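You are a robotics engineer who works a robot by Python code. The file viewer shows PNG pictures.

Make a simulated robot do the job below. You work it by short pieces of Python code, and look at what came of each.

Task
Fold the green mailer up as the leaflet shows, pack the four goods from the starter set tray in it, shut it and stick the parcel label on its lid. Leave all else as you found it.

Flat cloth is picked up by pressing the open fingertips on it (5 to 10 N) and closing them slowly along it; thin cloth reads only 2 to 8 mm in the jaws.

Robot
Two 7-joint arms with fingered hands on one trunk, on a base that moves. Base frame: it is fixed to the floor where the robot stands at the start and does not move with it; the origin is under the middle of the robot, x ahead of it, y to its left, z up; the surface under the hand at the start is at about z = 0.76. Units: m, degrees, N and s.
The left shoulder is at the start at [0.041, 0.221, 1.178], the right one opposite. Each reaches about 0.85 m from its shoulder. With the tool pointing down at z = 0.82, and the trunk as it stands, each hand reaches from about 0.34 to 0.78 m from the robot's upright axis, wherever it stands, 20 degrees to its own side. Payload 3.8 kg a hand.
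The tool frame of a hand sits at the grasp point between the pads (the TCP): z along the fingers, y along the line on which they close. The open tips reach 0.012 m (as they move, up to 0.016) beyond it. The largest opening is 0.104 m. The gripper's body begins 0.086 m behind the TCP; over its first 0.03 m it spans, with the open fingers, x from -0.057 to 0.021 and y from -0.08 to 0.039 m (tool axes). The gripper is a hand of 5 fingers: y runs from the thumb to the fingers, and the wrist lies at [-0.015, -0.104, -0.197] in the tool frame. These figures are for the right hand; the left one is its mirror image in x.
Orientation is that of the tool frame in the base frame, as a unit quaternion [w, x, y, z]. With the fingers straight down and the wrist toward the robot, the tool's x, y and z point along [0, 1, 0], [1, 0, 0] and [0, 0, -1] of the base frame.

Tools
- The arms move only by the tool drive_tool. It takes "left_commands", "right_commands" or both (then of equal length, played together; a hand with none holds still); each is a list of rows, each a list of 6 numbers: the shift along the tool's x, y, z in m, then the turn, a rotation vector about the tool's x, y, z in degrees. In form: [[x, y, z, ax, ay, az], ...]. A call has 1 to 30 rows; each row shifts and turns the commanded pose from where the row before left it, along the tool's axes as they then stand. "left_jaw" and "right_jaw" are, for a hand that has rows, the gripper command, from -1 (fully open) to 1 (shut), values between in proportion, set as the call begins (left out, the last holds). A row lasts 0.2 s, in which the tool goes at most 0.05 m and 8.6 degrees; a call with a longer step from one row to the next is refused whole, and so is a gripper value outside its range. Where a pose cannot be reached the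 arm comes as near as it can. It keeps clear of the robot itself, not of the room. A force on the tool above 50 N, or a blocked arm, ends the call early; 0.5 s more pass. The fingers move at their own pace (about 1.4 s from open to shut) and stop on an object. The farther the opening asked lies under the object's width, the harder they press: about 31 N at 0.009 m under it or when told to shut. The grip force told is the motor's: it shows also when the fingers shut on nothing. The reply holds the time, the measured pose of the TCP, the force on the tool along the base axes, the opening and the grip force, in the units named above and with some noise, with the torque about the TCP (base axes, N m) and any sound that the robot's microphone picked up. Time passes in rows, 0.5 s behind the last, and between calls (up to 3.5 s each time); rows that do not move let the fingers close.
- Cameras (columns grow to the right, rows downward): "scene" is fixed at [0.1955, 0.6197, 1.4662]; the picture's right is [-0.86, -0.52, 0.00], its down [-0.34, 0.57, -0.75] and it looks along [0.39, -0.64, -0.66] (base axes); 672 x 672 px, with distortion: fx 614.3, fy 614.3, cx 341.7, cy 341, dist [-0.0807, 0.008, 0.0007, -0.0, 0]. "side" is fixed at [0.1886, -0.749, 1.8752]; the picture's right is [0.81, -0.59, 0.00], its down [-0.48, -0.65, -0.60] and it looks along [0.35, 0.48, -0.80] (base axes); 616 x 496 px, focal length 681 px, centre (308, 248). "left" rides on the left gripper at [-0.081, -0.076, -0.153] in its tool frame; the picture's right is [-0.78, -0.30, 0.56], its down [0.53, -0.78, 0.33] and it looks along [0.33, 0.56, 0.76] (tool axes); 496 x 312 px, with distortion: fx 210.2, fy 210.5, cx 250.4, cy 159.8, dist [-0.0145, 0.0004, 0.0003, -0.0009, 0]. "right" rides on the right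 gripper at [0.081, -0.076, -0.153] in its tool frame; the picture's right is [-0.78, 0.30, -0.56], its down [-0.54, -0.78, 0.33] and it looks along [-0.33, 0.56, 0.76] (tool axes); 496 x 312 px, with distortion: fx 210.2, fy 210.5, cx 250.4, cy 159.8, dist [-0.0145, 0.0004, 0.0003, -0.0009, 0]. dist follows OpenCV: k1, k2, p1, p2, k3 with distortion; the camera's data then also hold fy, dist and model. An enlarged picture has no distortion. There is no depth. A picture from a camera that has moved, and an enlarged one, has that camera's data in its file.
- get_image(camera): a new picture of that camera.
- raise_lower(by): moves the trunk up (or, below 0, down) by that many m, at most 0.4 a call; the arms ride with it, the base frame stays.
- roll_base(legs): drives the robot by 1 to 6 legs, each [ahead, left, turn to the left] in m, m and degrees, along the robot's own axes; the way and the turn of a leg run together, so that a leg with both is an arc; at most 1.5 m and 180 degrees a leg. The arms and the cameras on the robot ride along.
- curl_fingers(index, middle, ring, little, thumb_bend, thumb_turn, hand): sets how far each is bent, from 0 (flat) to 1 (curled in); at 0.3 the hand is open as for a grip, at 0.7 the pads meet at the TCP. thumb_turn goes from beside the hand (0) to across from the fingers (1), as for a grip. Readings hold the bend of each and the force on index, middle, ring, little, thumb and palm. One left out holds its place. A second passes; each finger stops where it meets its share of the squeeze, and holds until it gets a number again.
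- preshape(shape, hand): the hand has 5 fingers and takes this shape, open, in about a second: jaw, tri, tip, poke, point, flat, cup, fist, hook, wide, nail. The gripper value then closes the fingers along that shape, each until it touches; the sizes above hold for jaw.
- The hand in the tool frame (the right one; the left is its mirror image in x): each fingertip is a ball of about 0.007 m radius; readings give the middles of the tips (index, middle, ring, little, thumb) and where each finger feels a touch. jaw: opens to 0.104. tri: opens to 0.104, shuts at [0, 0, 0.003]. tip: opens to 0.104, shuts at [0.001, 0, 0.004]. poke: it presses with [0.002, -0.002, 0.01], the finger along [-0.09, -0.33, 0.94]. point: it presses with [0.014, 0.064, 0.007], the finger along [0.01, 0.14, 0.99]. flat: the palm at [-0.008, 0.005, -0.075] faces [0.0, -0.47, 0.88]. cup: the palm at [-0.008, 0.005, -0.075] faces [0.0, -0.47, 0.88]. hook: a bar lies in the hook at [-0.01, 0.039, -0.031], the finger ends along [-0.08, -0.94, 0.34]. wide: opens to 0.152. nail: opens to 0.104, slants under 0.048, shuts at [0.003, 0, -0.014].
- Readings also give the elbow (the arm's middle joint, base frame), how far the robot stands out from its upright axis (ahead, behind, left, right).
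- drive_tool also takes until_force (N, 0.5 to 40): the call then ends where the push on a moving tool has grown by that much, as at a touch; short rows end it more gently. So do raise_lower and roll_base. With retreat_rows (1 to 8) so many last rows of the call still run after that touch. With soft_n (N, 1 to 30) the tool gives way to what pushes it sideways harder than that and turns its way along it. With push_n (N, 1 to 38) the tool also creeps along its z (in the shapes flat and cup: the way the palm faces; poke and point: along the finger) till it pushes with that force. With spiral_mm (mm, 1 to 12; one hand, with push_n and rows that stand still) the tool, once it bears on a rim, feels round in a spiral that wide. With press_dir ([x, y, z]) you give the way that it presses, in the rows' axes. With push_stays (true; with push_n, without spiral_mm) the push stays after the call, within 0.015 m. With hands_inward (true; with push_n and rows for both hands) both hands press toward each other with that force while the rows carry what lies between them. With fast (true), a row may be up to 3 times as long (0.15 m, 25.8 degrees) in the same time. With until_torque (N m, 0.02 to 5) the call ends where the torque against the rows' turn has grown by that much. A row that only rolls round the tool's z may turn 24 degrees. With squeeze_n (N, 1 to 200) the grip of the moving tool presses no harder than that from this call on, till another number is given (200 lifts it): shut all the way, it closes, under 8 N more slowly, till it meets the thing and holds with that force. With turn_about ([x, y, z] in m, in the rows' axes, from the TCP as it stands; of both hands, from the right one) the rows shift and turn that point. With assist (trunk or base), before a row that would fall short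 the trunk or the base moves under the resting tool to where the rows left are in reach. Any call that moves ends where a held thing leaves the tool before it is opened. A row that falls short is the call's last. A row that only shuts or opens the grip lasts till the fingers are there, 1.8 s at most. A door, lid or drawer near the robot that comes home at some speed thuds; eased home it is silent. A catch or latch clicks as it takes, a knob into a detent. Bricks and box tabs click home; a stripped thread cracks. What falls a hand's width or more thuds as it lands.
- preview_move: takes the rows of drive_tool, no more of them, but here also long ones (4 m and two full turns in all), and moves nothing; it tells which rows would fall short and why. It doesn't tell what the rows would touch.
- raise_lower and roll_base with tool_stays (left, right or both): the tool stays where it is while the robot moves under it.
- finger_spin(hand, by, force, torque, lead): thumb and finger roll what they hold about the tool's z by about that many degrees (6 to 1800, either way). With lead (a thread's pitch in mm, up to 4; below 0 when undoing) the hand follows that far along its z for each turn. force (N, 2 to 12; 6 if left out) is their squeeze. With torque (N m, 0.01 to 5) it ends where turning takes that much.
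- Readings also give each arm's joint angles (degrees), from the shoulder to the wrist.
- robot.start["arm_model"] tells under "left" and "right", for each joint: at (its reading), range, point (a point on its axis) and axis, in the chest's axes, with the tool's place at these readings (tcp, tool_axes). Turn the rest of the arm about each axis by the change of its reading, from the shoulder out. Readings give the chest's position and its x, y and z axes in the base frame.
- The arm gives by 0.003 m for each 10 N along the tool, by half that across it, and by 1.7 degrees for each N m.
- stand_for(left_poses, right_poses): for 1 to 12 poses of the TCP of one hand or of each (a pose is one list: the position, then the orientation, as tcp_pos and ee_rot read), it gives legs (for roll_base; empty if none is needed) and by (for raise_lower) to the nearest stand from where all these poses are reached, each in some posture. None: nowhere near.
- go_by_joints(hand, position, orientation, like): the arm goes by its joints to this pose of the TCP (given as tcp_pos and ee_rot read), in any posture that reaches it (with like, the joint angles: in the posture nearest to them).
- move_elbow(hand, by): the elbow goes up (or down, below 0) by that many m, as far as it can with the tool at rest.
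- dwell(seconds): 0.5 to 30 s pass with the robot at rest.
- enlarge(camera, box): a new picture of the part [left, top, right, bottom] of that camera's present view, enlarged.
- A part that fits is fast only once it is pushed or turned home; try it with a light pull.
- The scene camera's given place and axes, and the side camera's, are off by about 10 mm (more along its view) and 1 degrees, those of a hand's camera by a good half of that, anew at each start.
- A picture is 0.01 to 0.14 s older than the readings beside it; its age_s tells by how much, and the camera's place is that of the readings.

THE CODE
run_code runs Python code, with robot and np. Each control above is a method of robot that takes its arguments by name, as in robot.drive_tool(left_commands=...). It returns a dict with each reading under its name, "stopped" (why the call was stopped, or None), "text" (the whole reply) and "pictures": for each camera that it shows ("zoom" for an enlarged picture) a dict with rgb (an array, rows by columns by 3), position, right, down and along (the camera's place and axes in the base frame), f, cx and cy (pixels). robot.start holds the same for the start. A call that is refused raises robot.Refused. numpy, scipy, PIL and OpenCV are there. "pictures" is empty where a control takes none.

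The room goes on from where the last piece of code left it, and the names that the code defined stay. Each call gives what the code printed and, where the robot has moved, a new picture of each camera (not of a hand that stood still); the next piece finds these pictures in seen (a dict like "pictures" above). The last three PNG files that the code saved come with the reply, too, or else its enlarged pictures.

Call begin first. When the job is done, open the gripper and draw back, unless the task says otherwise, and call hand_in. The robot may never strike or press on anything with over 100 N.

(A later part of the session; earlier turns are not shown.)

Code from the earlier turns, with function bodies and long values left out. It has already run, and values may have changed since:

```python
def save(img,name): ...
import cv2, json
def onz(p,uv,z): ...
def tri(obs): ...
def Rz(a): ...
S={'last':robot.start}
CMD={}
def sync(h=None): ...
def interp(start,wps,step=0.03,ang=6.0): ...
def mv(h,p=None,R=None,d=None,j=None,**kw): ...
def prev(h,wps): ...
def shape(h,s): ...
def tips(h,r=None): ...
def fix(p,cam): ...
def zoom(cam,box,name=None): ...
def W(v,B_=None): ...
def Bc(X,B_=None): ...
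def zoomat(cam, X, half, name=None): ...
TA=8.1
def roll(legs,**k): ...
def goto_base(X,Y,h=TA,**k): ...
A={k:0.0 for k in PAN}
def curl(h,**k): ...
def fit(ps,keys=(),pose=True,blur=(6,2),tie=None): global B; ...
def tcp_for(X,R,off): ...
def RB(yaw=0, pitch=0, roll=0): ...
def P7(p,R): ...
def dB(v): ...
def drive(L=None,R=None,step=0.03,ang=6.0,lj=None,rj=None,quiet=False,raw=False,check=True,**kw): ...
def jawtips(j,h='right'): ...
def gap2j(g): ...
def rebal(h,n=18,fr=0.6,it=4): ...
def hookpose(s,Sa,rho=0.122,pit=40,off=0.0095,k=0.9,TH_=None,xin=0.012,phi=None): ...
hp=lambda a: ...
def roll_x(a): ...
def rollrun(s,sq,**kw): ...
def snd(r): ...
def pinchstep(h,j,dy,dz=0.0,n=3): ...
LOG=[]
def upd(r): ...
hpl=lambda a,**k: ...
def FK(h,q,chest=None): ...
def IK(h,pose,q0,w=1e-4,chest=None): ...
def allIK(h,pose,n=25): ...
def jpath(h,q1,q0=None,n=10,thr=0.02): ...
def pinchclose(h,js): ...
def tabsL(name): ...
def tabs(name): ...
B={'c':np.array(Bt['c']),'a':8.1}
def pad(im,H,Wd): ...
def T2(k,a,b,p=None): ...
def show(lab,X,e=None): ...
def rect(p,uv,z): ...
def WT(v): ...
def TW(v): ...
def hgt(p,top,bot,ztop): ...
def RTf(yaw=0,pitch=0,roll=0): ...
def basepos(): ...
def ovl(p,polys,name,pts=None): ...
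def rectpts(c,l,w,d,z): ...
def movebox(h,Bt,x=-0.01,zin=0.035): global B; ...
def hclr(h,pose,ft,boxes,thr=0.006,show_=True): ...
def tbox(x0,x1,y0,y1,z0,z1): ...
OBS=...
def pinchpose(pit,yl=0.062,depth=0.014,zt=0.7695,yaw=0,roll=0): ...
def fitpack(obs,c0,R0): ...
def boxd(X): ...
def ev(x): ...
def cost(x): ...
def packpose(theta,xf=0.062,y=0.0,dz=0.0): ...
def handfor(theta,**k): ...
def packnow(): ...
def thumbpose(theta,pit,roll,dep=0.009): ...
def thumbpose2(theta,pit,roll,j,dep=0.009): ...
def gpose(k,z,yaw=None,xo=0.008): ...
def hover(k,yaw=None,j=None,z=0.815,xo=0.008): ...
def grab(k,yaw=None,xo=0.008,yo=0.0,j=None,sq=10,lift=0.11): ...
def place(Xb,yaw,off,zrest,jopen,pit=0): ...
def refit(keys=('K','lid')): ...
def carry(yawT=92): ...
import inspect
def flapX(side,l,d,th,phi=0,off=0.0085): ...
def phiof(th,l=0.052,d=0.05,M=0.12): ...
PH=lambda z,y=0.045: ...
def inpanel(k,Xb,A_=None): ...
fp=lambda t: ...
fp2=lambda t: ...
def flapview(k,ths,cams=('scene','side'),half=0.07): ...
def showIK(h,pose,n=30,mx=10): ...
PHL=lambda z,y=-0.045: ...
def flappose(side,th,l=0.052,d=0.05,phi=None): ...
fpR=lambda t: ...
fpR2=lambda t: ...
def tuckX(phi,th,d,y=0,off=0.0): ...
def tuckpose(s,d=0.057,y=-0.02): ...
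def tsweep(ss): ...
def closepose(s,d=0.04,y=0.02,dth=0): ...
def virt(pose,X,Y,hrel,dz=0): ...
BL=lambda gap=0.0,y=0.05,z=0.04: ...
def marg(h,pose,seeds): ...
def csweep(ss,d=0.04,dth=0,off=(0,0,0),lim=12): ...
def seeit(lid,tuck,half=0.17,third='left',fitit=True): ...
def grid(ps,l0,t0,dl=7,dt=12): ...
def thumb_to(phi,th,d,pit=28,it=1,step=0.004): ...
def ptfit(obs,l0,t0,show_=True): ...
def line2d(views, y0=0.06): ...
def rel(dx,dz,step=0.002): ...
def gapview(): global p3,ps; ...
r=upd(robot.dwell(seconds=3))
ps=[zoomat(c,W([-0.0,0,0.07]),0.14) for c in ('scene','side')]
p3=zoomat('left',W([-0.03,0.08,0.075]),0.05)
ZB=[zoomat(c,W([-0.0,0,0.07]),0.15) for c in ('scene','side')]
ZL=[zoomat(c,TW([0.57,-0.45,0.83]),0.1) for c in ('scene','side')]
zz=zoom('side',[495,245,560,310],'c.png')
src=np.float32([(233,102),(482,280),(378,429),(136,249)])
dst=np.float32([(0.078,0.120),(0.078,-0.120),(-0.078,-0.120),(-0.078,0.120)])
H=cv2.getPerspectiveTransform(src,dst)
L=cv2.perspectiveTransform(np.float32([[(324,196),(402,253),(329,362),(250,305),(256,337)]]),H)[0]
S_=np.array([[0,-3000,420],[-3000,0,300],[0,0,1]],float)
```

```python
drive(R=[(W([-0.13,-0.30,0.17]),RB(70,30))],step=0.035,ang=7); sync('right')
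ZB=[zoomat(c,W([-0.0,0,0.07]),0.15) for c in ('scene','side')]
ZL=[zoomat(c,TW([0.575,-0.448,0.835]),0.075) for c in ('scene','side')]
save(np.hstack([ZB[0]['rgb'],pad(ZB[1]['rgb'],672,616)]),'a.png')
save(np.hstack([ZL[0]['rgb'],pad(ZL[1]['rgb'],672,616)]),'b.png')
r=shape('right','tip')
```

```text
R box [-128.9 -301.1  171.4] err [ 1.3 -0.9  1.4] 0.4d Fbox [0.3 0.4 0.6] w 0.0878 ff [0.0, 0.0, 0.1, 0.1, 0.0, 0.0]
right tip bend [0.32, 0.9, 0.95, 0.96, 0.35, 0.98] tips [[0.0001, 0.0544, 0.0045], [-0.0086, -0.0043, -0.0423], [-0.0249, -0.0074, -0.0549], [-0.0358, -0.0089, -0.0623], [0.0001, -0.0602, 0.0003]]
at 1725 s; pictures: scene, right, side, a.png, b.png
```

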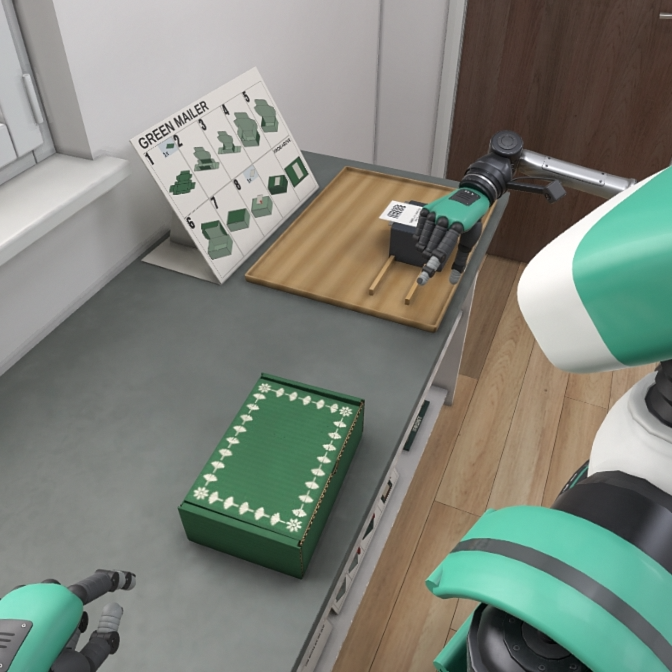

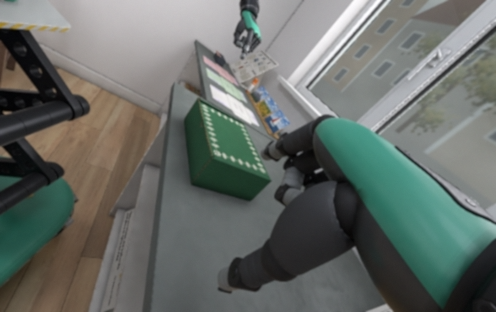

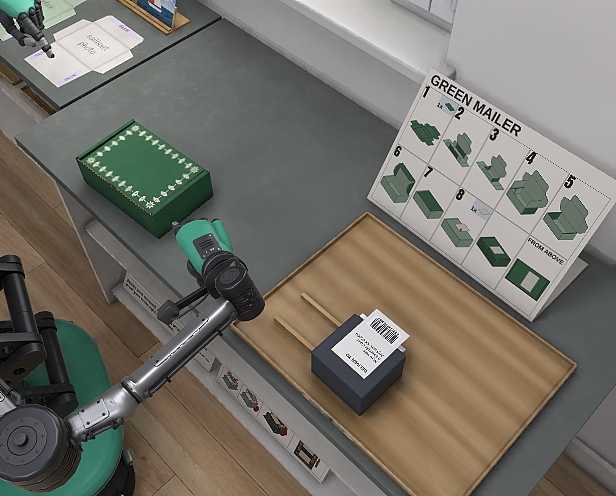

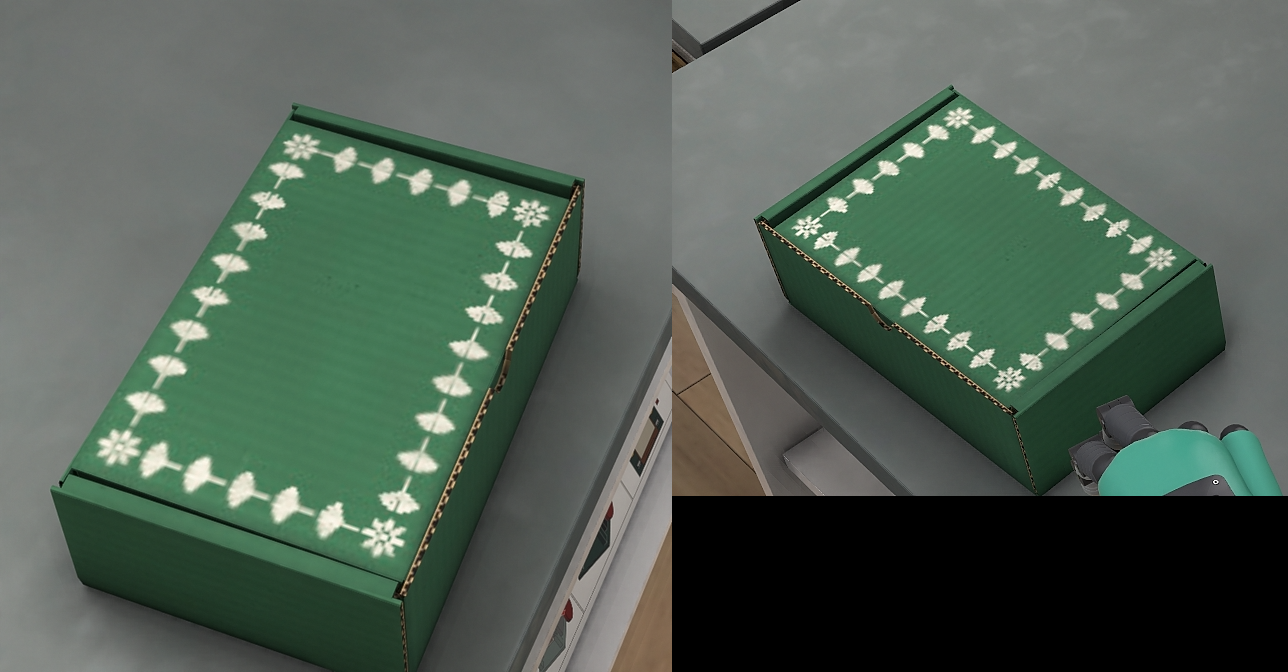

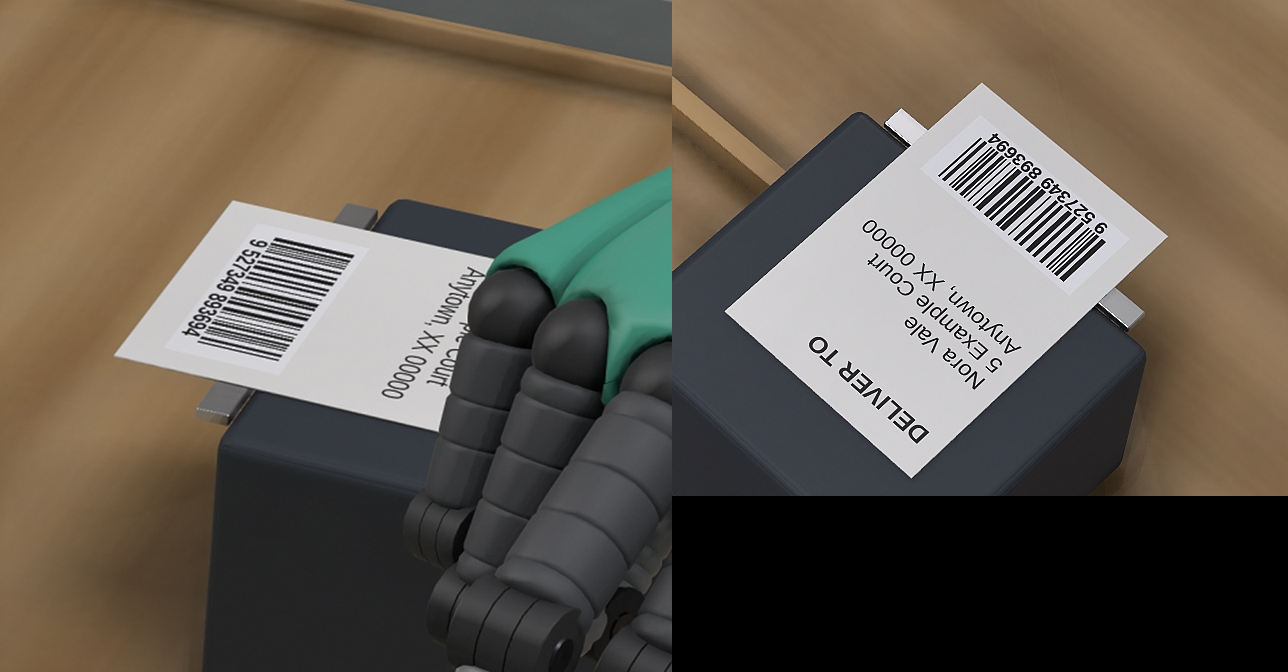

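```python
for nm,a,b in (('far right',(233,200),(1168-672,236)),('far left',(114,355),(981-672,83)),('bar far right',(347,204),(1145-672,313)),('bar far left',(196,410),(902-672,108))):
    X,e=tri([(ZL[0],a),(ZL[1],b)]); print(nm,np.round(WT(X),4),np.round(e[0],4))
print('near right',WT(np.array([0.5644,-0.4095,0.842])),'near left',WT(np.array([0.5545,-0.3347,0.8418])))
r=upd(robot.drive_tool(right_commands=[[0]*6]*8,right_jaw=1.0,squeeze_n=6)); print(r['right_bend'],r['right_fingertips'],r['right_finger forces'])
for th,ix in ((0.60,0.70),(0.60,0.76),(0.60,0.82)):
    r=curl('right',thumb_bend=th,index=ix); print(r['right_finger forces'])
ims=[zoomat(c,CMD['right'][0],0.05)['rgb'] for c in ('scene','side','right')]
save(np.hstack([pad(i,672,i.shape[1]) for i in ims]),'a.png')
```

```text
far right [ 0.6146 -0.4869  0.8418] 0.0003
far left [ 0.6157 -0.411   0.8417] 0.0001
bar far right [ 0.5904 -0.4984  0.8404] 0.0003
bar far left [ 0.5922 -0.3992  0.8401] 0.0004
near right [ 0.5011 -0.4849  0.842 ] near left [ 0.5018 -0.4095  0.8418]
[0.69, 0.97, 0.99, 1.0, 0.7, 1.0] [[0.0022, 0.0031, 0.0035], [-0.0085, -0.0041, -0.0526], [-0.0248, -0.0055, -0.0616], [-0.0361, -0.007, -0.0661], [-0.0001, -0.0076, 0.0029]] [0.0, 0.0, 0.0, 0.0, 0.0, 0.0]
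right bend [0.68, 0.95, 0.97, 0.98, 0.63, 1.0] tips [[0.0054, 0.008, 0.005], [-0.0094, -0.0037, -0.0512], [-0.0242, -0.0056, -0.0594], [-0.036, -0.008, -0.0652], [-0.0017, -0.018, 0.0023]]
[0.0, 0.0, 0.0, 0.0, 0.1, 0.0]
right bend [0.72, 0.95, 0.97, 0.98, 0.62, 1.0] tips [[0.0059, 0.0021, 0.0007], [-0.0094, -0.0037, -0.0512], [-0.0242, -0.0056, -0.0594], [-0.036, -0.008, -0.0652], [-0.0022, -0.0214, 0.0029]]
[0.1, 0.0, 0.0, 0.0, 0.0, 0.1]
right bend [0.74, 0.95, 0.97, 0.98, 0.59, 1.0] tips [[0.0055, -0.0032, -0.0026], [-0.0094, -0.0037, -0.0512], [-0.0242, -0.0056, -0.0594], [-0.036, -0.008, -0.0652], [-0.0022, -0.0214, 0.0029]]
[0.1, 0.0, 0.0, 0.0, 0.0, 0.0]
at 1736 s; pictures: scene, right, side, a.png
```

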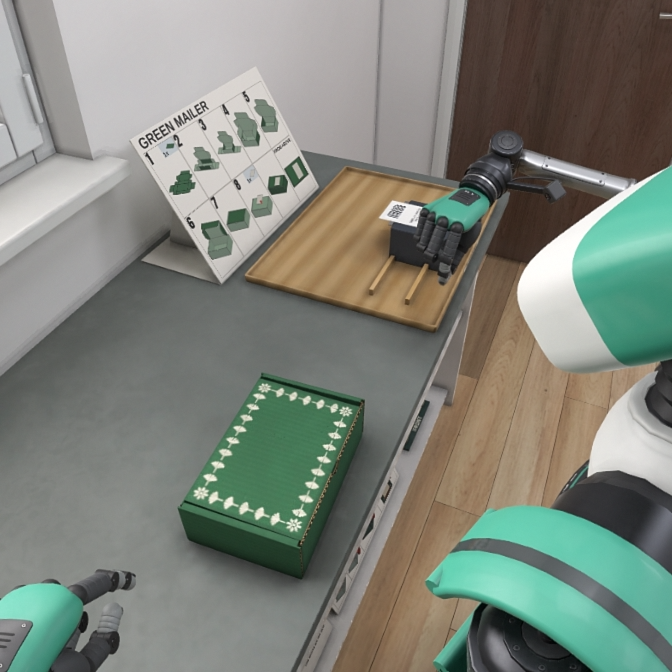

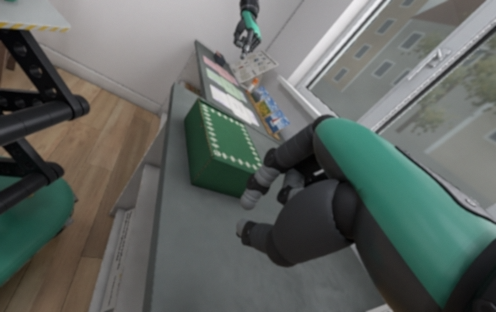

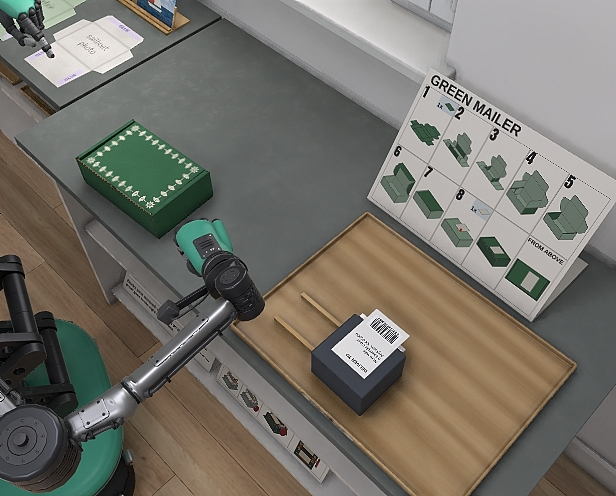

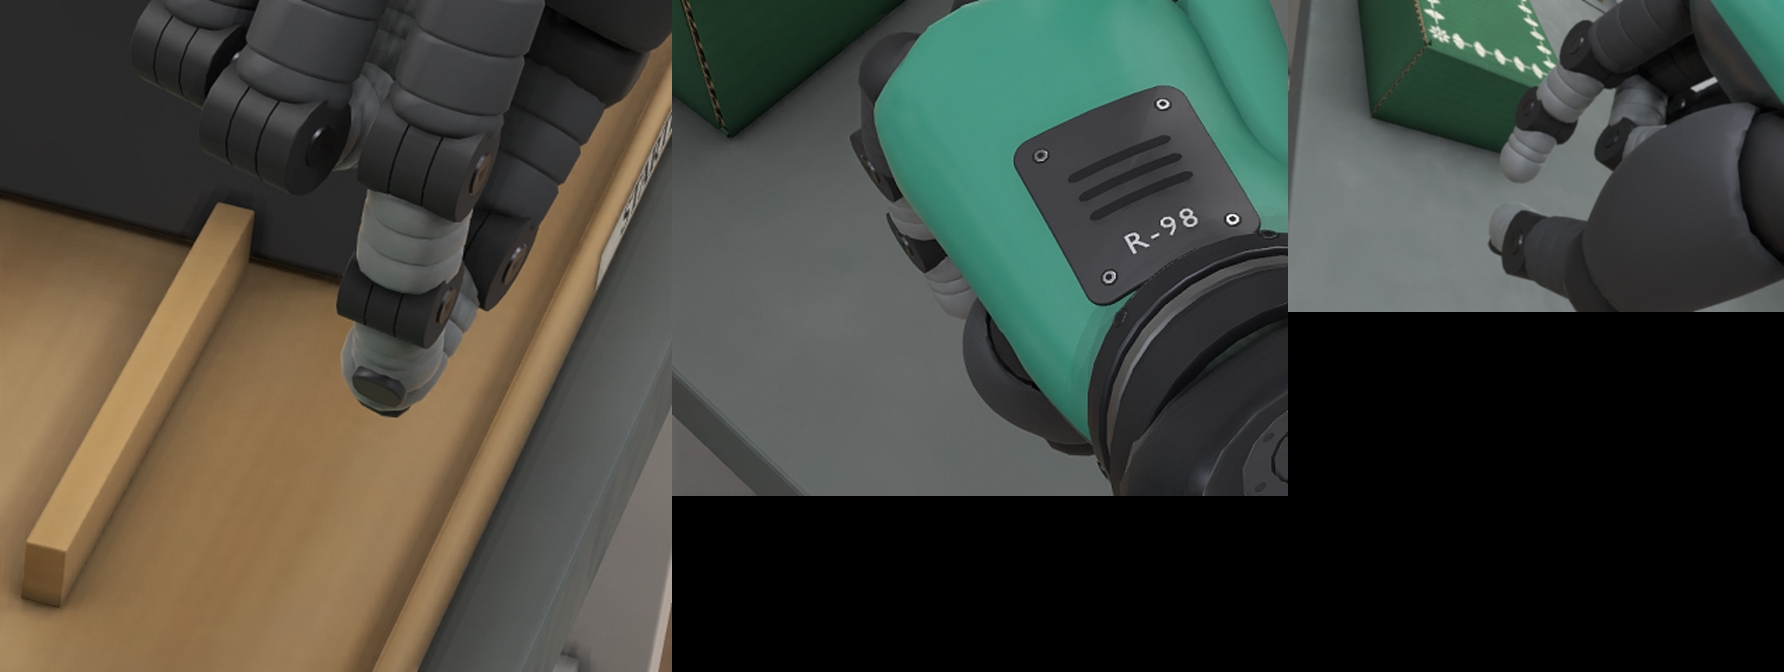

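```python
r=upd(robot.drive_tool(right_commands=[[0]*6]*1,squeeze_n=9))
r=curl('right',thumb_bend=0.62,thumb_turn=0.92,index=0.775)
r=curl('right',thumb_bend=0.62,thumb_turn=0.92,index=0.775)
r=curl('right',thumb_bend=0.64,thumb_turn=0.88)
r=curl('right',thumb_bend=0.50,thumb_turn=0.88)
```

```text
right bend [0.77, 0.95, 0.97, 0.98, 0.63, 0.96] tips [[0.005, -0.0072, -0.0064], [-0.0094, -0.0037, -0.0512], [-0.0242, -0.0056, -0.0594], [-0.036, -0.008, -0.0652], [0.0098, -0.0196, 0.0033]]
right bend [0.77, 0.95, 0.97, 0.98, 0.62, 0.96] tips [[0.0056, -0.0078, -0.0072], [-0.0094, -0.0037, -0.0512], [-0.0242, -0.0056, -0.0594], [-0.036, -0.008, -0.0652], [0.0095, -0.0203, 0.0029]]
right bend [0.77, 0.95, 0.97, 0.98, 0.64, 0.93] tips [[0.0056, -0.0078, -0.0072], [-0.0094, -0.0037, -0.0512], [-0.0242, -0.0056, -0.0594], [-0.036, -0.008, -0.0652], [0.0148, -0.0176, 0.0031]]
right bend [0.77, 0.95, 0.97, 0.98, 0.54, 0.91] tips [[0.0056, -0.0078, -0.0072], [-0.0094, -0.0037, -0.0512], [-0.0242, -0.0056, -0.0594], [-0.036, -0.008, -0.0652], [0.018, -0.0378, 0.0025]]
at 1741 s; pictures: scene, right, side
```

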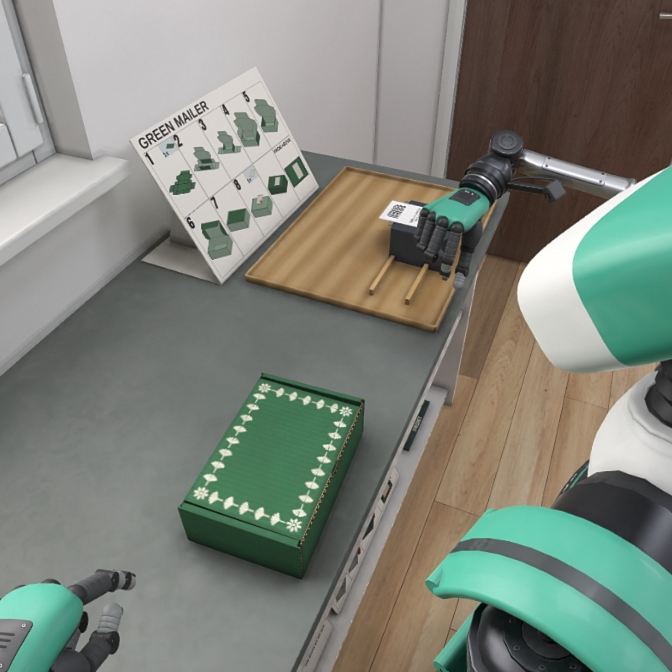

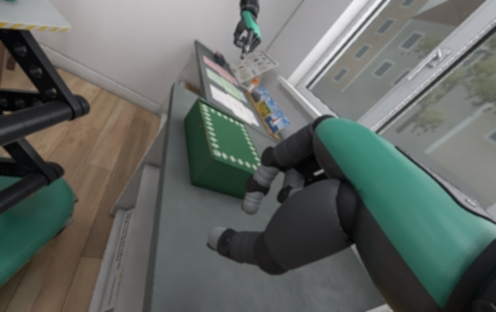

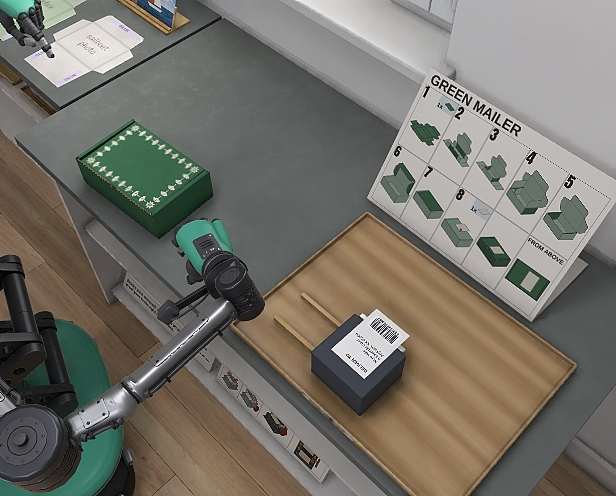

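```python
r=curl('right',thumb_bend=0.50,thumb_turn=0.948)
FTG=np.array(r['right_fingertips'])
PITG=55; YAWG=99
nG=np.array([0,np.sin(np.radians(PITG)),-np.cos(np.radians(PITG))])
OFFG=FTG[0]-0.0072*nG   # contact point under the index tip
XG=np.array([0.6035,-0.4735,0.842])
def gl(dz=0.0,back=0.0,yaw=YAWG,pit=PITG):
    R=RTf(yaw,pit); hd=Rz(TA+yaw)@np.array([1,0,0.])
    return (tcp_for(TW(XG+[0,0,dz])-hd*back,R,OFFG),R)
RT=Rz(TA)
OBS.pop('nib',None)
OBS['disp']=(TW([0.5275,-0.448,0.8045]),RT,np.array([0.0565,0.06,0.037]))
OBS['bar']=(TW([0.587,-0.4488,0.839]),RT,np.array([0.0045,0.05,0.002]))
OBS['label']=(TW([0.5583,-0.448,0.842]),RT,np.array([0.057,0.038,0.0002]))
for dz,back in ((0.006,0.04),(0.006,0),(0.001,0)): hclr('right',gl(dz,back),FTG,OBS,thr=0.03)
seeds=[[90,60,-60,80,130,-90,-70],[70,50,-30,80,90,-90,-50],[100,60,-70,70,-50,90,100]]
for X,Y,hr in [(0.12,-0.35,0),(0.12,-0.45,10),(0.12,-0.55,15),(0.12,-0.55,30),(0.10,-0.65,30),(0.12,-0.45,25)]:
    o=[]
    for s in seeds:
        m,q=marg('right',virt(gl(),X,Y,hr,0.0),[s]); o.append((round(m),None if q is None else np.round(q).astype(int).tolist(),None if q is None else round(FK('right',q)[2][3][2],2)))
    print(X,Y,hr,o)
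```

```text
right bend [0.77, 0.95, 0.97, 0.98, 0.53, 0.96] tips [[0.0056, -0.0078, -0.0072], [-0.0094, -0.0037, -0.0512], [-0.0242, -0.0056, -0.0594], [-0.036, -0.008, -0.0652], [0.0073, -0.0358, 0.0038]]
   hclr: bar/idx3 20 disp/th3 20 disp/idx3 22 bar/th3 22 label/idx3 22 bar/idx2 28 label/idx2 30 label/th3 30
   hclr: label/idx3 6 label/th3 7 bar/th3 8 bar/th2 9 bar/idx3 11 disp/th3 11 label/th2 12 disp/th2 14 disp/idx3 16 label/idx2 20
   hclr: label/idx3 1 bar/idx3 8 disp/th3 11 bar/th3 12 label/th3 12 bar/th2 12 disp/idx3 14 disp/th2 14 label/idx2 15 label/th2 15
0.12 -0.35 0 [(7, [58, 52, -52, 85, 157, -75, -95], np.float64(0.92)), (24, [39, 28, -11, 85, 124, -91, -76], np.float64(0.82)), (42, [66, 55, -64, 85, -16, 73, 80], np.float64(0.94))]
0.12 -0.45 10 [(4, [51, 59, -50, 98, 160, -59, -98], np.float64(0.92)), (36, [28, 28, -6, 98, 119, -79, -73], np.float64(0.8)), (46, [62, 63, -64, 98, -11, 57, 76], np.float64(0.95))]
0.12 -0.55 15 [(13, [49, 52, -47, 101, 151, -47, -92], np.float64(0.9)), (43, [29, 25, -12, 101, 113, -68, -70], np.float64(0.8)), (43, [57, 56, -59, 101, -19, 45, 81], np.float64(0.92))]
0.12 -0.55 30 [(30, [5, 47, 4, 113, 134, -55, -81], np.float64(0.85)), (31, [11, 21, 16, 113, 109, -76, -67], np.float64(0.78)), (31, [70, 84, -83, 113, 15, 45, 52], np.float64(1.02))]
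0.1 -0.65 30 [(12, [39, 56, -38, 104, 152, -37, -93], np.float64(0.9)), (40, [24, 25, -4, 104, 107, -61, -68], np.float64(0.79)), (40, [49, 61, -50, 104, -14, 35, 77], np.float64(0.93))]
0.12 -0.45 25 [(33, [3, 40, 15, 109, 131, -73, -78], np.float64(0.83)), (26, [11, 21, 24, 109, 114, -89, -68], np.float64(0.78)), (35, [77, 89, -91, 109, 11, 58, 56], np.float64(1.03))]
at 1742 s; pictures: scene, right, side
```

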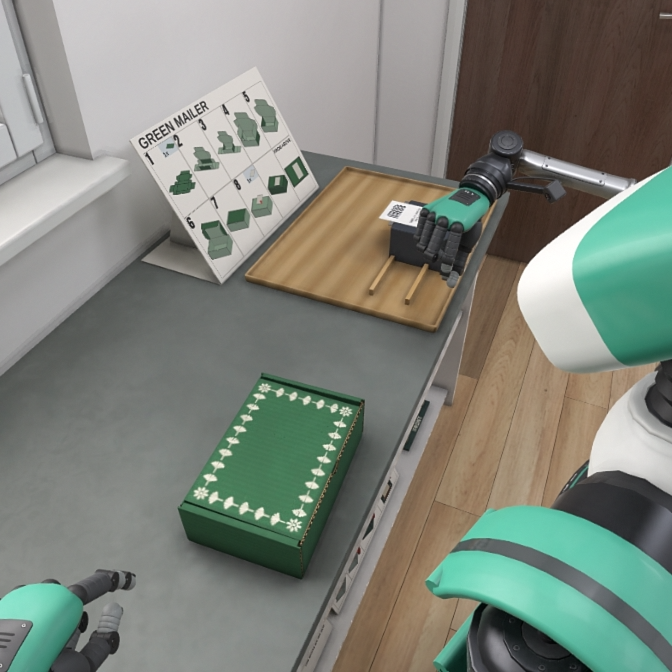

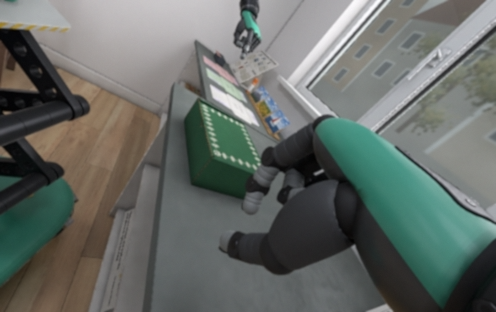

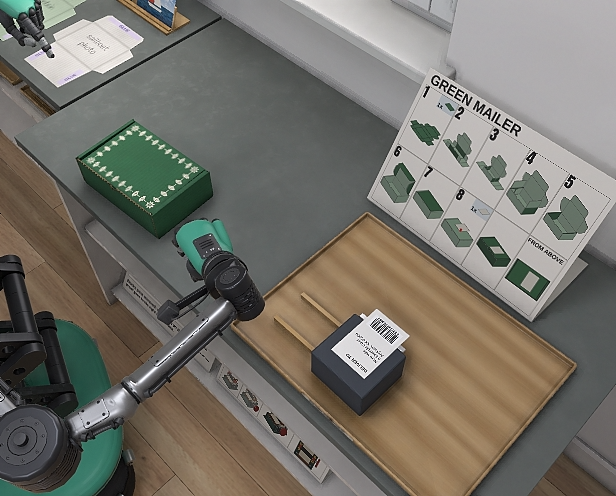

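```python
drive(R=[(W([-0.13,-0.30,0.25]),RB(72,45))],step=0.035,ang=7); sync('right')
print(S['last']['right_joint angles'])
Pf=(W([-0.13,-0.30,0.25]),RB(72,50))
q1,e=IK('right',Pf,np.array([85,70,-75,100,-25,60,90])); print(np.round(q1),e)
out=jpath('right',q1,n=12)
for P in out[::2]: hclr('right',P,FTG,OBS,thr=0.08)
```

```text
R box [-131.3 -299.3  247.9] err [-1.4  0.4 -2.1] 0.3d Fbox [0.9 0.  0. ] w 0.0157 ff [0.0, 0.0, 0.0, 0.0, 0.0, 0.0]
[86.0, 73.2, -62.7, 91.6, 165.0, -80.9, -79.1]
[ 89.  74. -69.  91.  -8.  80.  96.] 1.0252800440402523e-06
[-0.085 -0.333  0.212] wrist [ 0.39 -0.35  1.07] elb [ 0.07 -0.3   1.03]   clr: 
[-0.044 -0.38   0.19 ] wrist [ 0.39 -0.35  1.07] elb [ 0.07 -0.3   1.03]   clr: 
[-0.009 -0.433  0.189] wrist [ 0.39 -0.35  1.07] elb [ 0.07 -0.3   1.03]   clr: 
[ 0.017 -0.482  0.21 ] wrist [ 0.39 -0.35  1.07] elb [ 0.07 -0.3   1.03]   clr: 
[ 0.034 -0.514  0.249] wrist [ 0.39 -0.36  1.07] elb [ 0.07 -0.31  1.03]   clr: 
[ 0.041 -0.523  0.298] wrist [ 0.39 -0.36  1.07] elb [ 0.07 -0.31  1.03]   clr: 
[ 0.038 -0.504  0.343] wrist [ 0.39 -0.36  1.06] elb [ 0.07 -0.31  1.03]   clr: 
[ 0.025 -0.463  0.373] wrist [ 0.39 -0.36  1.06] elb [ 0.07 -0.31  1.03]   clr: 
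[ 0.001 -0.408  0.377] wrist [ 0.39 -0.36  1.06] elb [ 0.07 -0.31  1.03]   clr: 
[-0.033 -0.354  0.353] wrist [ 0.39 -0.36  1.06] elb [ 0.07 -0.31  1.03]   clr: 
[-0.078 -0.315  0.307] wrist [ 0.39 -0.36  1.06] elb [ 0.07 -0.31  1.03]   clr: 
[-0.13 -0.3   0.25] wrist [ 0.39 -0.36  1.06] elb [ 0.06 -0.31  1.03]   clr: 
   hclr: 
   hclr: 
   hclr: 
   hclr: 
   hclr: 
   hclr:
at 1743 s; pictures: scene, right, side
```

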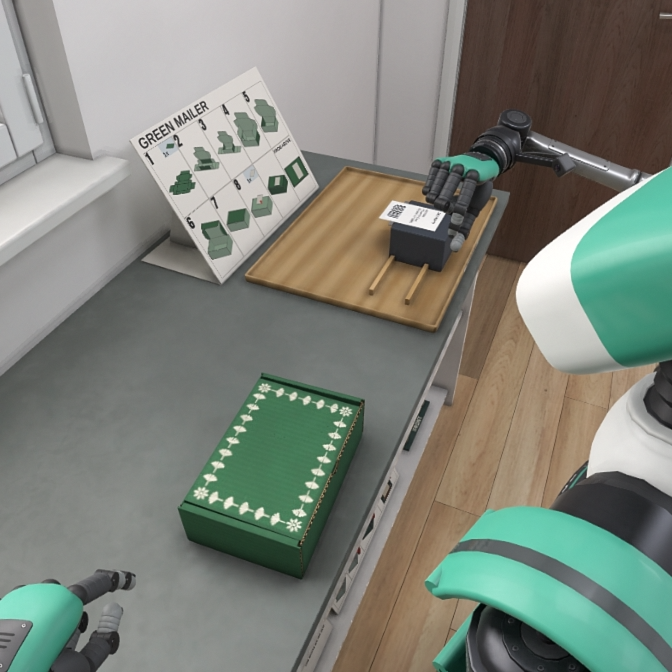

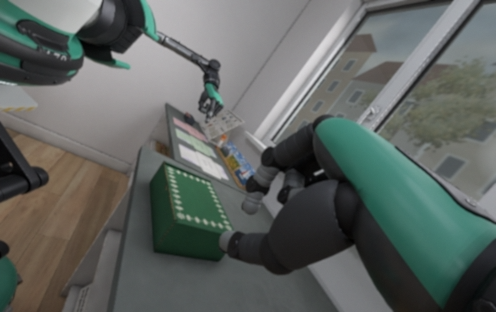

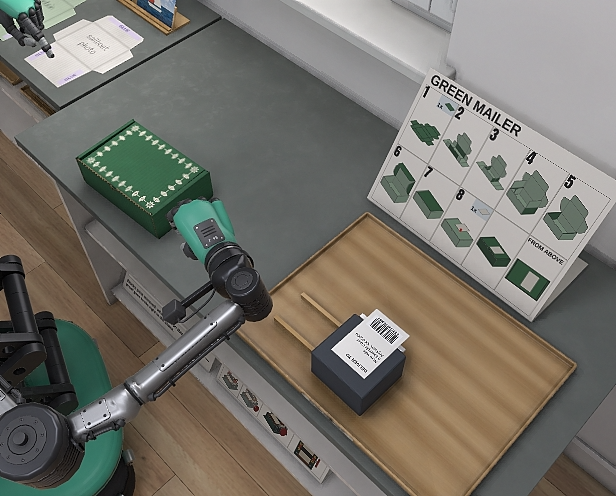

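```python
sc=fix(robot.start['pictures']['scene'],'scene')
print('door foot',[np.round(WT(onz(sc,uv,0.0))[0],2) for uv in ((495,258),(600,280))])
drive(R=out,step=0.045,ang=8); sync('right'); print(S['last']['right_joint angles'])
drive(L=[(W([-0.07,0.33,0.24]),RB(-70,10,0))],step=0.04); sync('left')
roll([[0,0,20]]); sync()
goto_base(0.125,-0.35); sync()
print(WT(CMD['right'][0]),WT(S['last']['right_elbow']),WT(CMD['left'][0]),S['last']['right_joint angles'])
print(prev('right',interp(CMD['right'],[gl(0.08,0.05),gl(0.006,0.04),gl(0.006,0)],0.08,15)).split('\n')[0][:300])
```

```text
door foot [array([ 0.51, -1.65,  0.  ]), array([ 0.08, -1.67,  0.  ])]
R box [-129.2 -300.3  251.7] err [ 0.9 -0.2  1.7] 0.0d Fbox [ 0.2 -0.6 -0.1] w 0.0157 ff [0.1, 0.0, 0.0, 0.0, 0.0, 0.0]
[50.5, 48.8, -7.0, 90.1, 139.5, -91.9, -59.7]
L box [-68.7 331.8 241.4] err [0.9 2.  1.4] 0.4d Fbox [-0.8 -0.4  0.3] w 0.0 ff [0.0, 0.0, 0.1, 0.0, 0.2, 0.0]
base [0.0224, 0.2299, 8.4] None
base [0.1765, -0.32, 8.9] None
[ 0.6081 -0.5525  1.0123] [ 0.3534 -0.7761  0.9093] [0.3989 0.0483 1.001 ] [50.6, 48.8, -7.0, 90.1, 139.5, -91.9, -59.7]
every row is in reach
at 1756 s; pictures: scene, right, left, side
```

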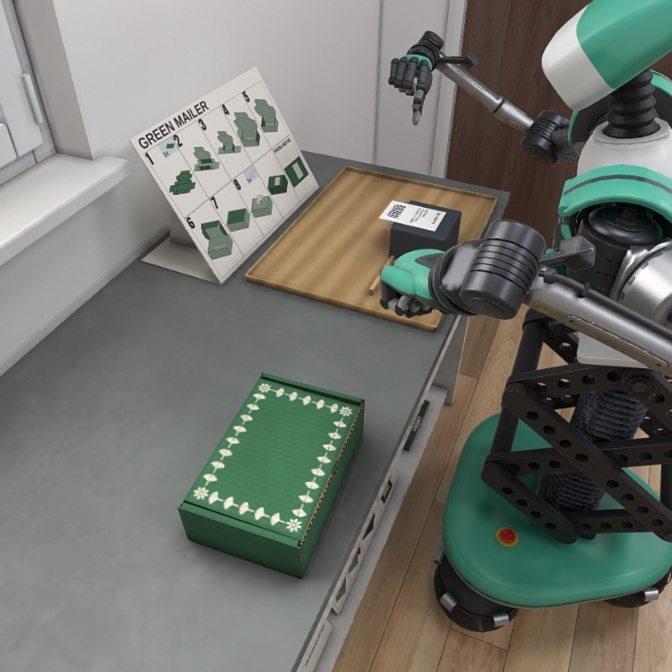

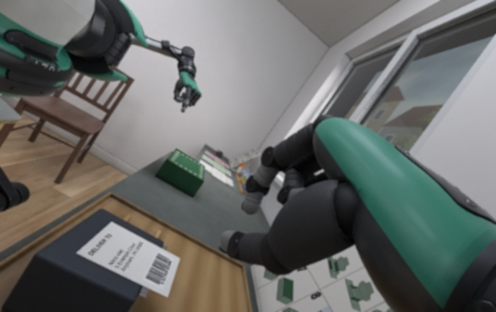

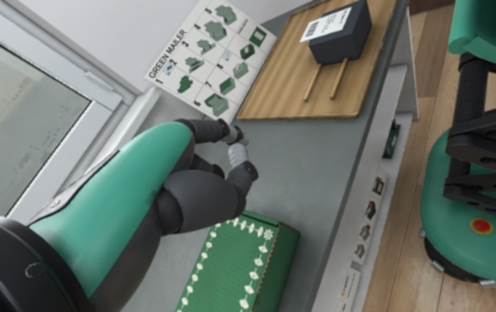

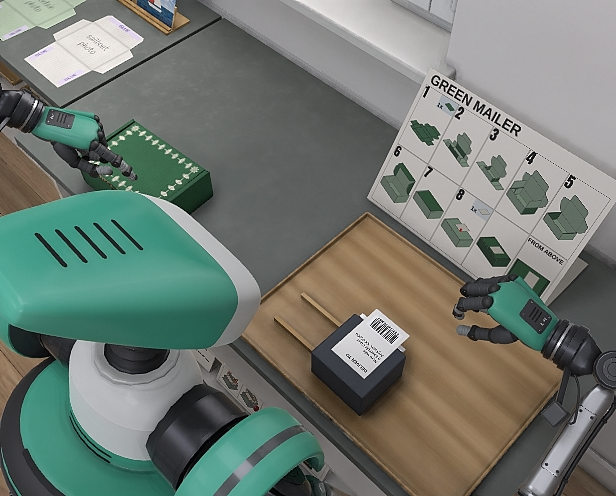

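```python
print(LOG[-3:])
roll([[-0.18,0,0]]); sync()
Pf=(CMD['right'][0]+[0,0,0.02],CMD['right'][1])
q1,e=IK('right',Pf,np.array([85,70,-69,91,-8,80,96])); print(np.round(q1),e)
p7=P7(*Pf)
try:
    r=upd(robot.go_by_joints(hand='right',position=p7[:3],orientation=p7[3:],like=[float(v) for v in q1])); sync('right'); print(r['stopped'],r['right_joint angles'],WT(r['right_elbow']))
except robot.Refused as e: print('refused',e)
```

```text
ravel left (down, up): [-0.141, 0.316]\nrobot x, y, heading: [0.0241, 0.2315, -11.8]\nstands out: [0.568, 0.374, 0.551, 0.507]\nchest position: [0.0679, 0.22, 1.0603]\nchest axes: [[0.9453, -0.1995, -0.258], [0.2065, 0.9785, 0.0], [0.2524, -0.0533, 0.9662]]", 'clock': 1750.7, 'left_tcp_pos': [0.3731, 0.5493, 1.0014], 'left_ee_rot': [0.086, 0.958, 0.273, 0.022], 'left_force': [-0.7, -0.6, 0.3], 'left_wrist_torque': [-0.03, 0.03, 0.03], 'left_width': 0.0, 'left_gripper_force': 0.1, 'left_shape': 'point', 'left_bend': [0.29, 1.0, 1.0, 1.0, 0.98, 0.87], 'left_finger forces': [0.0, 0.0, 0.1, 0.0, 0.2, 0.0], 'left_fingertips': [[-0.0138, 0.0632, 0.0], [0.0103, -0.0065, -0.0572], [0.0247, -0.0085, -0.0613], [0.0371, -0.01, -0.0669], [-0.0182, 0.0308, -0.0271]], 'left_joint angles': [105.7, 136.9, -65.5, 129.3, 141.9, -78.1, -48.6], 'left_elbow': [0.0061, 0.6828, 1.0594], 'right_tcp_pos': [0.4444, -0.0818, 1.0116], 'right_ee_rot': [0.022, 0.048, 0.905, 0.422], 'right_force': [1.4, 0.5, 0.4], 'right_wrist_torque': [-0.01, 0.02, -0.01], 'right_width': 0.0157, 'right_gripper_force': 0.1, 'right_shape': 'fingers', 'right_bend': [0.77, 0.95, 0.97, 0.98, 0.53, 0.96], 'right_finger forces': [0.0, 0.1, 0.1, 0.0, 0.1, 0.0], 'right_fingertips': [[0.0056, -0.0078, -0.0072], [-0.0094, -0.0037, -0.0512], [-0.0242, -0.0056, -0.0594], [-0.036, -0.008, -0.0652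], [0.0073, -0.0358, 0.0038]], 'right_joint angles': [50.6, 48.8, -7.0, 90.1, 139.5, -91.9, -59.7], 'right_elbow': [0.1491, -0.2432, 0.91], "left joints allow a turn about the tool's z of": [80.0, -40.0], 'trunk travel left (down, up)': [-0.141, 0.316], 'robot x, y, heading': [0.0241, 0.2315, -11.8], 'stands out': [0.568, 0.374, 0.551, 0.507], 'chest position': [0.0679, 0.22, 1.0603], 'chest axes': [[0.9453, -0.1995, -0.258], [0.2065, 0.9785, 0.0], [0.2524, -0.0533, 0.9662]]}, {'stopped': None, 'text': 'clock: 1752.3\nleft_tcp_pos: [0.239, 0.6509, 1.0014]\nleft_ee_rot: [0.081, 0.895, 0.437, 0.035]\nleft_force: [0.0, 0.2, -0.3]\nleft_wrist_torque: [0.03, 0.0, 0.0]\nleft_width: 0.0\nleft_gripper_force: 0.0\nleft_shape: point\nleft_bend: [0.29, 1.0, 1.0, 1.0, 0.98, 0.87]\nleft_finger forces: [0.0, 0.1, 0.1, 0.1, 0.1, 0.1]\nleft_fingertips: [[-0.0138, 0.0632, 0.0], [0.0103, -0.0065, -0.0572], [0.0247, -0.0085, -0.0613], [0.0371, -0.01, -0.0669], [-0.0182, 0.0308, -0.0271]]\nleft_joint angles: [105.6, 136.7, -65.6, 129.1, 142.0, -78.2, -48.6]\nleft_elbow: [-0.1515, 0.6494, 1.0634]\nright_tcp_pos: [0.5275, 0.0848, 1.0116]\nright_ee_rot: [-0.054, -0.114, 0.899, 0.42]\nright_force: [0.7, 0.2, 0.8]\nright_wrist_torque: [-0.03, 0.02, -0.02]\nright_width: 0.0157\nright_gripper_force: 0.1\nright_shape: fingers\nright_bend: [0.77, 0.95, 0.97, 0.98, 0.53, 0.96]\nright_finger forces: [0.0, 0.0, 0.1, 0.1, 0.1, 0.0]\nright_fingertips: [[0.0056, -0.0078, -0.0072], [-0.0094, -0.0037, -0.0512], [-0.0242, -0.0056, -0.0594], [-0.036, -0.008, -0.0652], [0.0073, -0.0358, 0.0038]]\nright_joint angles: [50.6, 48.8, -7.0, 90.1, 139.5, -91.9, -59.7]\nright_elbow: [0.3069, -0.1718, 0.9091]\ntrunk travel left (down, up): [-0.14, 0.316]\nrobot x, y, heading: [0.0224, 0.2299, 8.4]\nstands out: [0.568,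 0.354, 0.552, 0.507]\nchest position: [0.0677, 0.236, 1.0606]\nchest axes: [[0.9553, 0.1437, -0.2583], [-0.1487, 0.9889, 0.0004], [0.2555, 0.038, 0.9661]]', 'clock': 1752.3, 'left_tcp_pos': [0.239, 0.6509, 1.0014], 'left_ee_rot': [0.081, 0.895, 0.437, 0.035], 'left_force': [0.0, 0.2, -0.3], 'left_wrist_torque': [0.03, 0.0, 0.0], 'left_width': 0.0, 'left_gripper_force': 0.0, 'left_shape': 'point', 'left_bend': [0.29, 1.0, 1.0, 1.0, 0.98, 0.87], 'left_finger forces': [0.0, 0.1, 0.1, 0.1, 0.1, 0.1], 'left_fingertips': [[-0.0138, 0.0632, 0.0], [0.0103, -0.0065, -0.0572], [0.0247, -0.0085, -0.0613], [0.0371, -0.01, -0.0669], [-0.0182, 0.0308, -0.0271]], 'left_joint angles': [105.6, 136.7, -65.6, 129.1, 142.0, -78.2, -48.6], 'left_elbow': [-0.1515, 0.6494, 1.0634], 'right_tcp_pos': [0.5275, 0.0848, 1.0116], 'right_ee_rot': [-0.054, -0.114, 0.899, 0.42], 'right_force': [0.7, 0.2, 0.8], 'right_wrist_torque': [-0.03, 0.02, -0.02], 'right_width': 0.0157, 'right_gripper_force': 0.1, 'right_shape': 'fingers', 'right_bend': [0.77, 0.95, 0.97, 0.98, 0.53, 0.96], 'right_finger forces': [0.0, 0.0, 0.1, 0.1, 0.1, 0.0], 'right_fingertips': [[0.0056, -0.0078, -0.0072], [-0.0094, -0.0037, -0.0512], [-0.0242, -0.0056, -0.0594], [-0.036, -0.008, -0.0652], [0.0073, -0.0358, 0.0038]], 'right_joint angles': [50.6, 48.8, -7.0, 90.1, 139.5, -91.9, -59.7], 'right_elbow': [0.3069, -0.1718, 0.9091], 'trunk travel left (down, up)': [-0.14, 0.316], 'robot x, y, heading': [0.0224, 0.2299, 8.4], 'stands out': [0.568, 0.354, 0.552, 0.507], 'chest position': [0.0677, 0.236, 1.0606], 'chest axes': [[0.9553, 0.1437, -0.2583], [-0.1487, 0.9889, 0.0004], [0.2555, 0.038, 0.9661]]}, {'stopped': None, 'text': 'clock: 1755.9\nleft_tcp_pos: [0.3881, 0.104, 1.001]\nleft_ee_rot: [0.081, 0.893, 0.441, 0.035]\nleft_force: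 [0.9, -0.2, -0.5]\nleft_wrist_torque: [0.02, -0.01, 0.03]\nleft_width: 0.0\nleft_gripper_force: 0.1\nleft_shape: point\nleft_bend: [0.29, 1.0, 1.0, 1.0, 0.98, 0.87]\nleft_finger forces: [0.0, 0.1, 0.1, 0.0, 0.1, 0.1]\nleft_fingertips: [[-0.0138, 0.0632, 0.0], [0.0103, -0.0065, -0.0572], [0.0247, -0.0085, -0.0613], [0.0371, -0.01, -0.0669], [-0.0182, 0.0308, -0.0271]]\nleft_joint angles: [105.5, 136.7, -65.6, 129.1, 142.0, -78.2, -48.6]\nleft_elbow: [-0.0025, 0.0994, 1.0631]\nright_tcp_pos: [0.6799, -0.4613, 1.0123]\nright_ee_rot: [-0.055, -0.116, 0.899, 0.419]\nright_force: [0.1, -0.2, -0.2]\nright_wrist_torque: [0.02, 0.03, -0.01]\nright_width: 0.0157\nright_gripper_force: 0.1\nright_shape: fingers\nright_bend: [0.77, 0.95, 0.97, 0.98, 0.53, 0.96]\nright_finger forces: [0.0, 0.0, 0.1, 0.0, 0.0, 0.0]\nright_fingertips: [[0.0056, -0.0078, -0.0072], [-0.0094, -0.0037, -0.0512], [-0.0242, -0.0056, -0.0594], [-0.036, -0.008, -0.0652], [0.0073, -0.0358, 0.0038]]\nright_joint angles: [50.6, 48.8, -7.0, 90.1, 139.5, -91.9, -59.7]\nright_elbow: [0.4592, -0.7186, 0.9093]\ntrunk travel left (down, up): [-0.14, 0.316]\nrobot x, y, heading: [0.1765, -0.32, 8.9]\nstands out: [0.568, 0.362, 0.552, 0.507]\nchest position: [0.22, -0.3122, 1.0611]\nchest axes: [[0.9546, 0.1485, -0.2583], [-0.1535, 0.9881, 0.0006], [0.2553, 0.0391, 0.9661]]', 'clock': 1755.9, 'left_tcp_pos': [0.3881, 0.104, 1.001], 'left_ee_rot': [0.081, 0.893, 0.441, 0.035], 'left_force': [0.9, -0.2, -0.5], 'left_wrist_torque': [0.02, -0.01, 0.03], 'left_width': 0.0, 'left_gripper_force': 0.1, 'left_shape': 'point', 'left_bend': [0.29, 1.0, 1.0, 1.0, 0.98, 0.87], 'left_finger forces': [0.0, 0.1, 0.1, 0.0, 0.1, 0.1], 'left_fingertips': [[-0.0138, 0.0632, 0.0], [0.0103, -0.0065, -0.0572], [0.0247, -0.0085, -0.0613], [0.0371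, -0.01, -0.0669], [-0.0182, 0.0308, -0.0271]], 'left_joint angles': [105.5, 136.7, -65.6, 129.1, 142.0, -78.2, -48.6], 'left_elbow': [-0.0025, 0.0994, 1.0631], 'right_tcp_pos': [0.6799, -0.4613, 1.0123], 'right_ee_rot': [-0.055, -0.116, 0.899, 0.419], 'right_force': [0.1, -0.2, -0.2], 'right_wrist_torque': [0.02, 0.03, -0.01], 'right_width': 0.0157, 'right_gripper_force': 0.1, 'right_shape': 'fingers', 'right_bend': [0.77, 0.95, 0.97, 0.98, 0.53, 0.96], 'right_finger forces': [0.0, 0.0, 0.1, 0.0, 0.0, 0.0], 'right_fingertips': [[0.0056, -0.0078, -0.0072], [-0.0094, -0.0037, -0.0512], [-0.0242, -0.0056, -0.0594], [-0.036, -0.008, -0.0652], [0.0073, -0.0358, 0.0038]], 'right_joint angles': [50.6, 48.8, -7.0, 90.1, 139.5, -91.9, -59.7], 'right_elbow': [0.4592, -0.7186, 0.9093], 'trunk travel left (down, up)': [-0.14, 0.316], 'robot x, y, heading': [0.1765, -0.32, 8.9], 'stands out': [0.568, 0.362, 0.552, 0.507], 'chest position': [0.22, -0.3122, 1.0611], 'chest axes': [[0.9546, 0.1485, -0.2583], [-0.1535, 0.9881, 0.0006], [0.2553, 0.0391, 0.9661]]}]
base [-0.0048, -0.3469, 9.1] None
[ 89.  73. -66.  90.  -9.  81.  99.] 2.003763726158071e-07
None [85.2, 72.7, -61.4, 90.0, -10.2, 81.2, 100.0] [ 0.1472 -0.8311  1.0307]
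at 1762 s; pictures: scene, right, left, side
```

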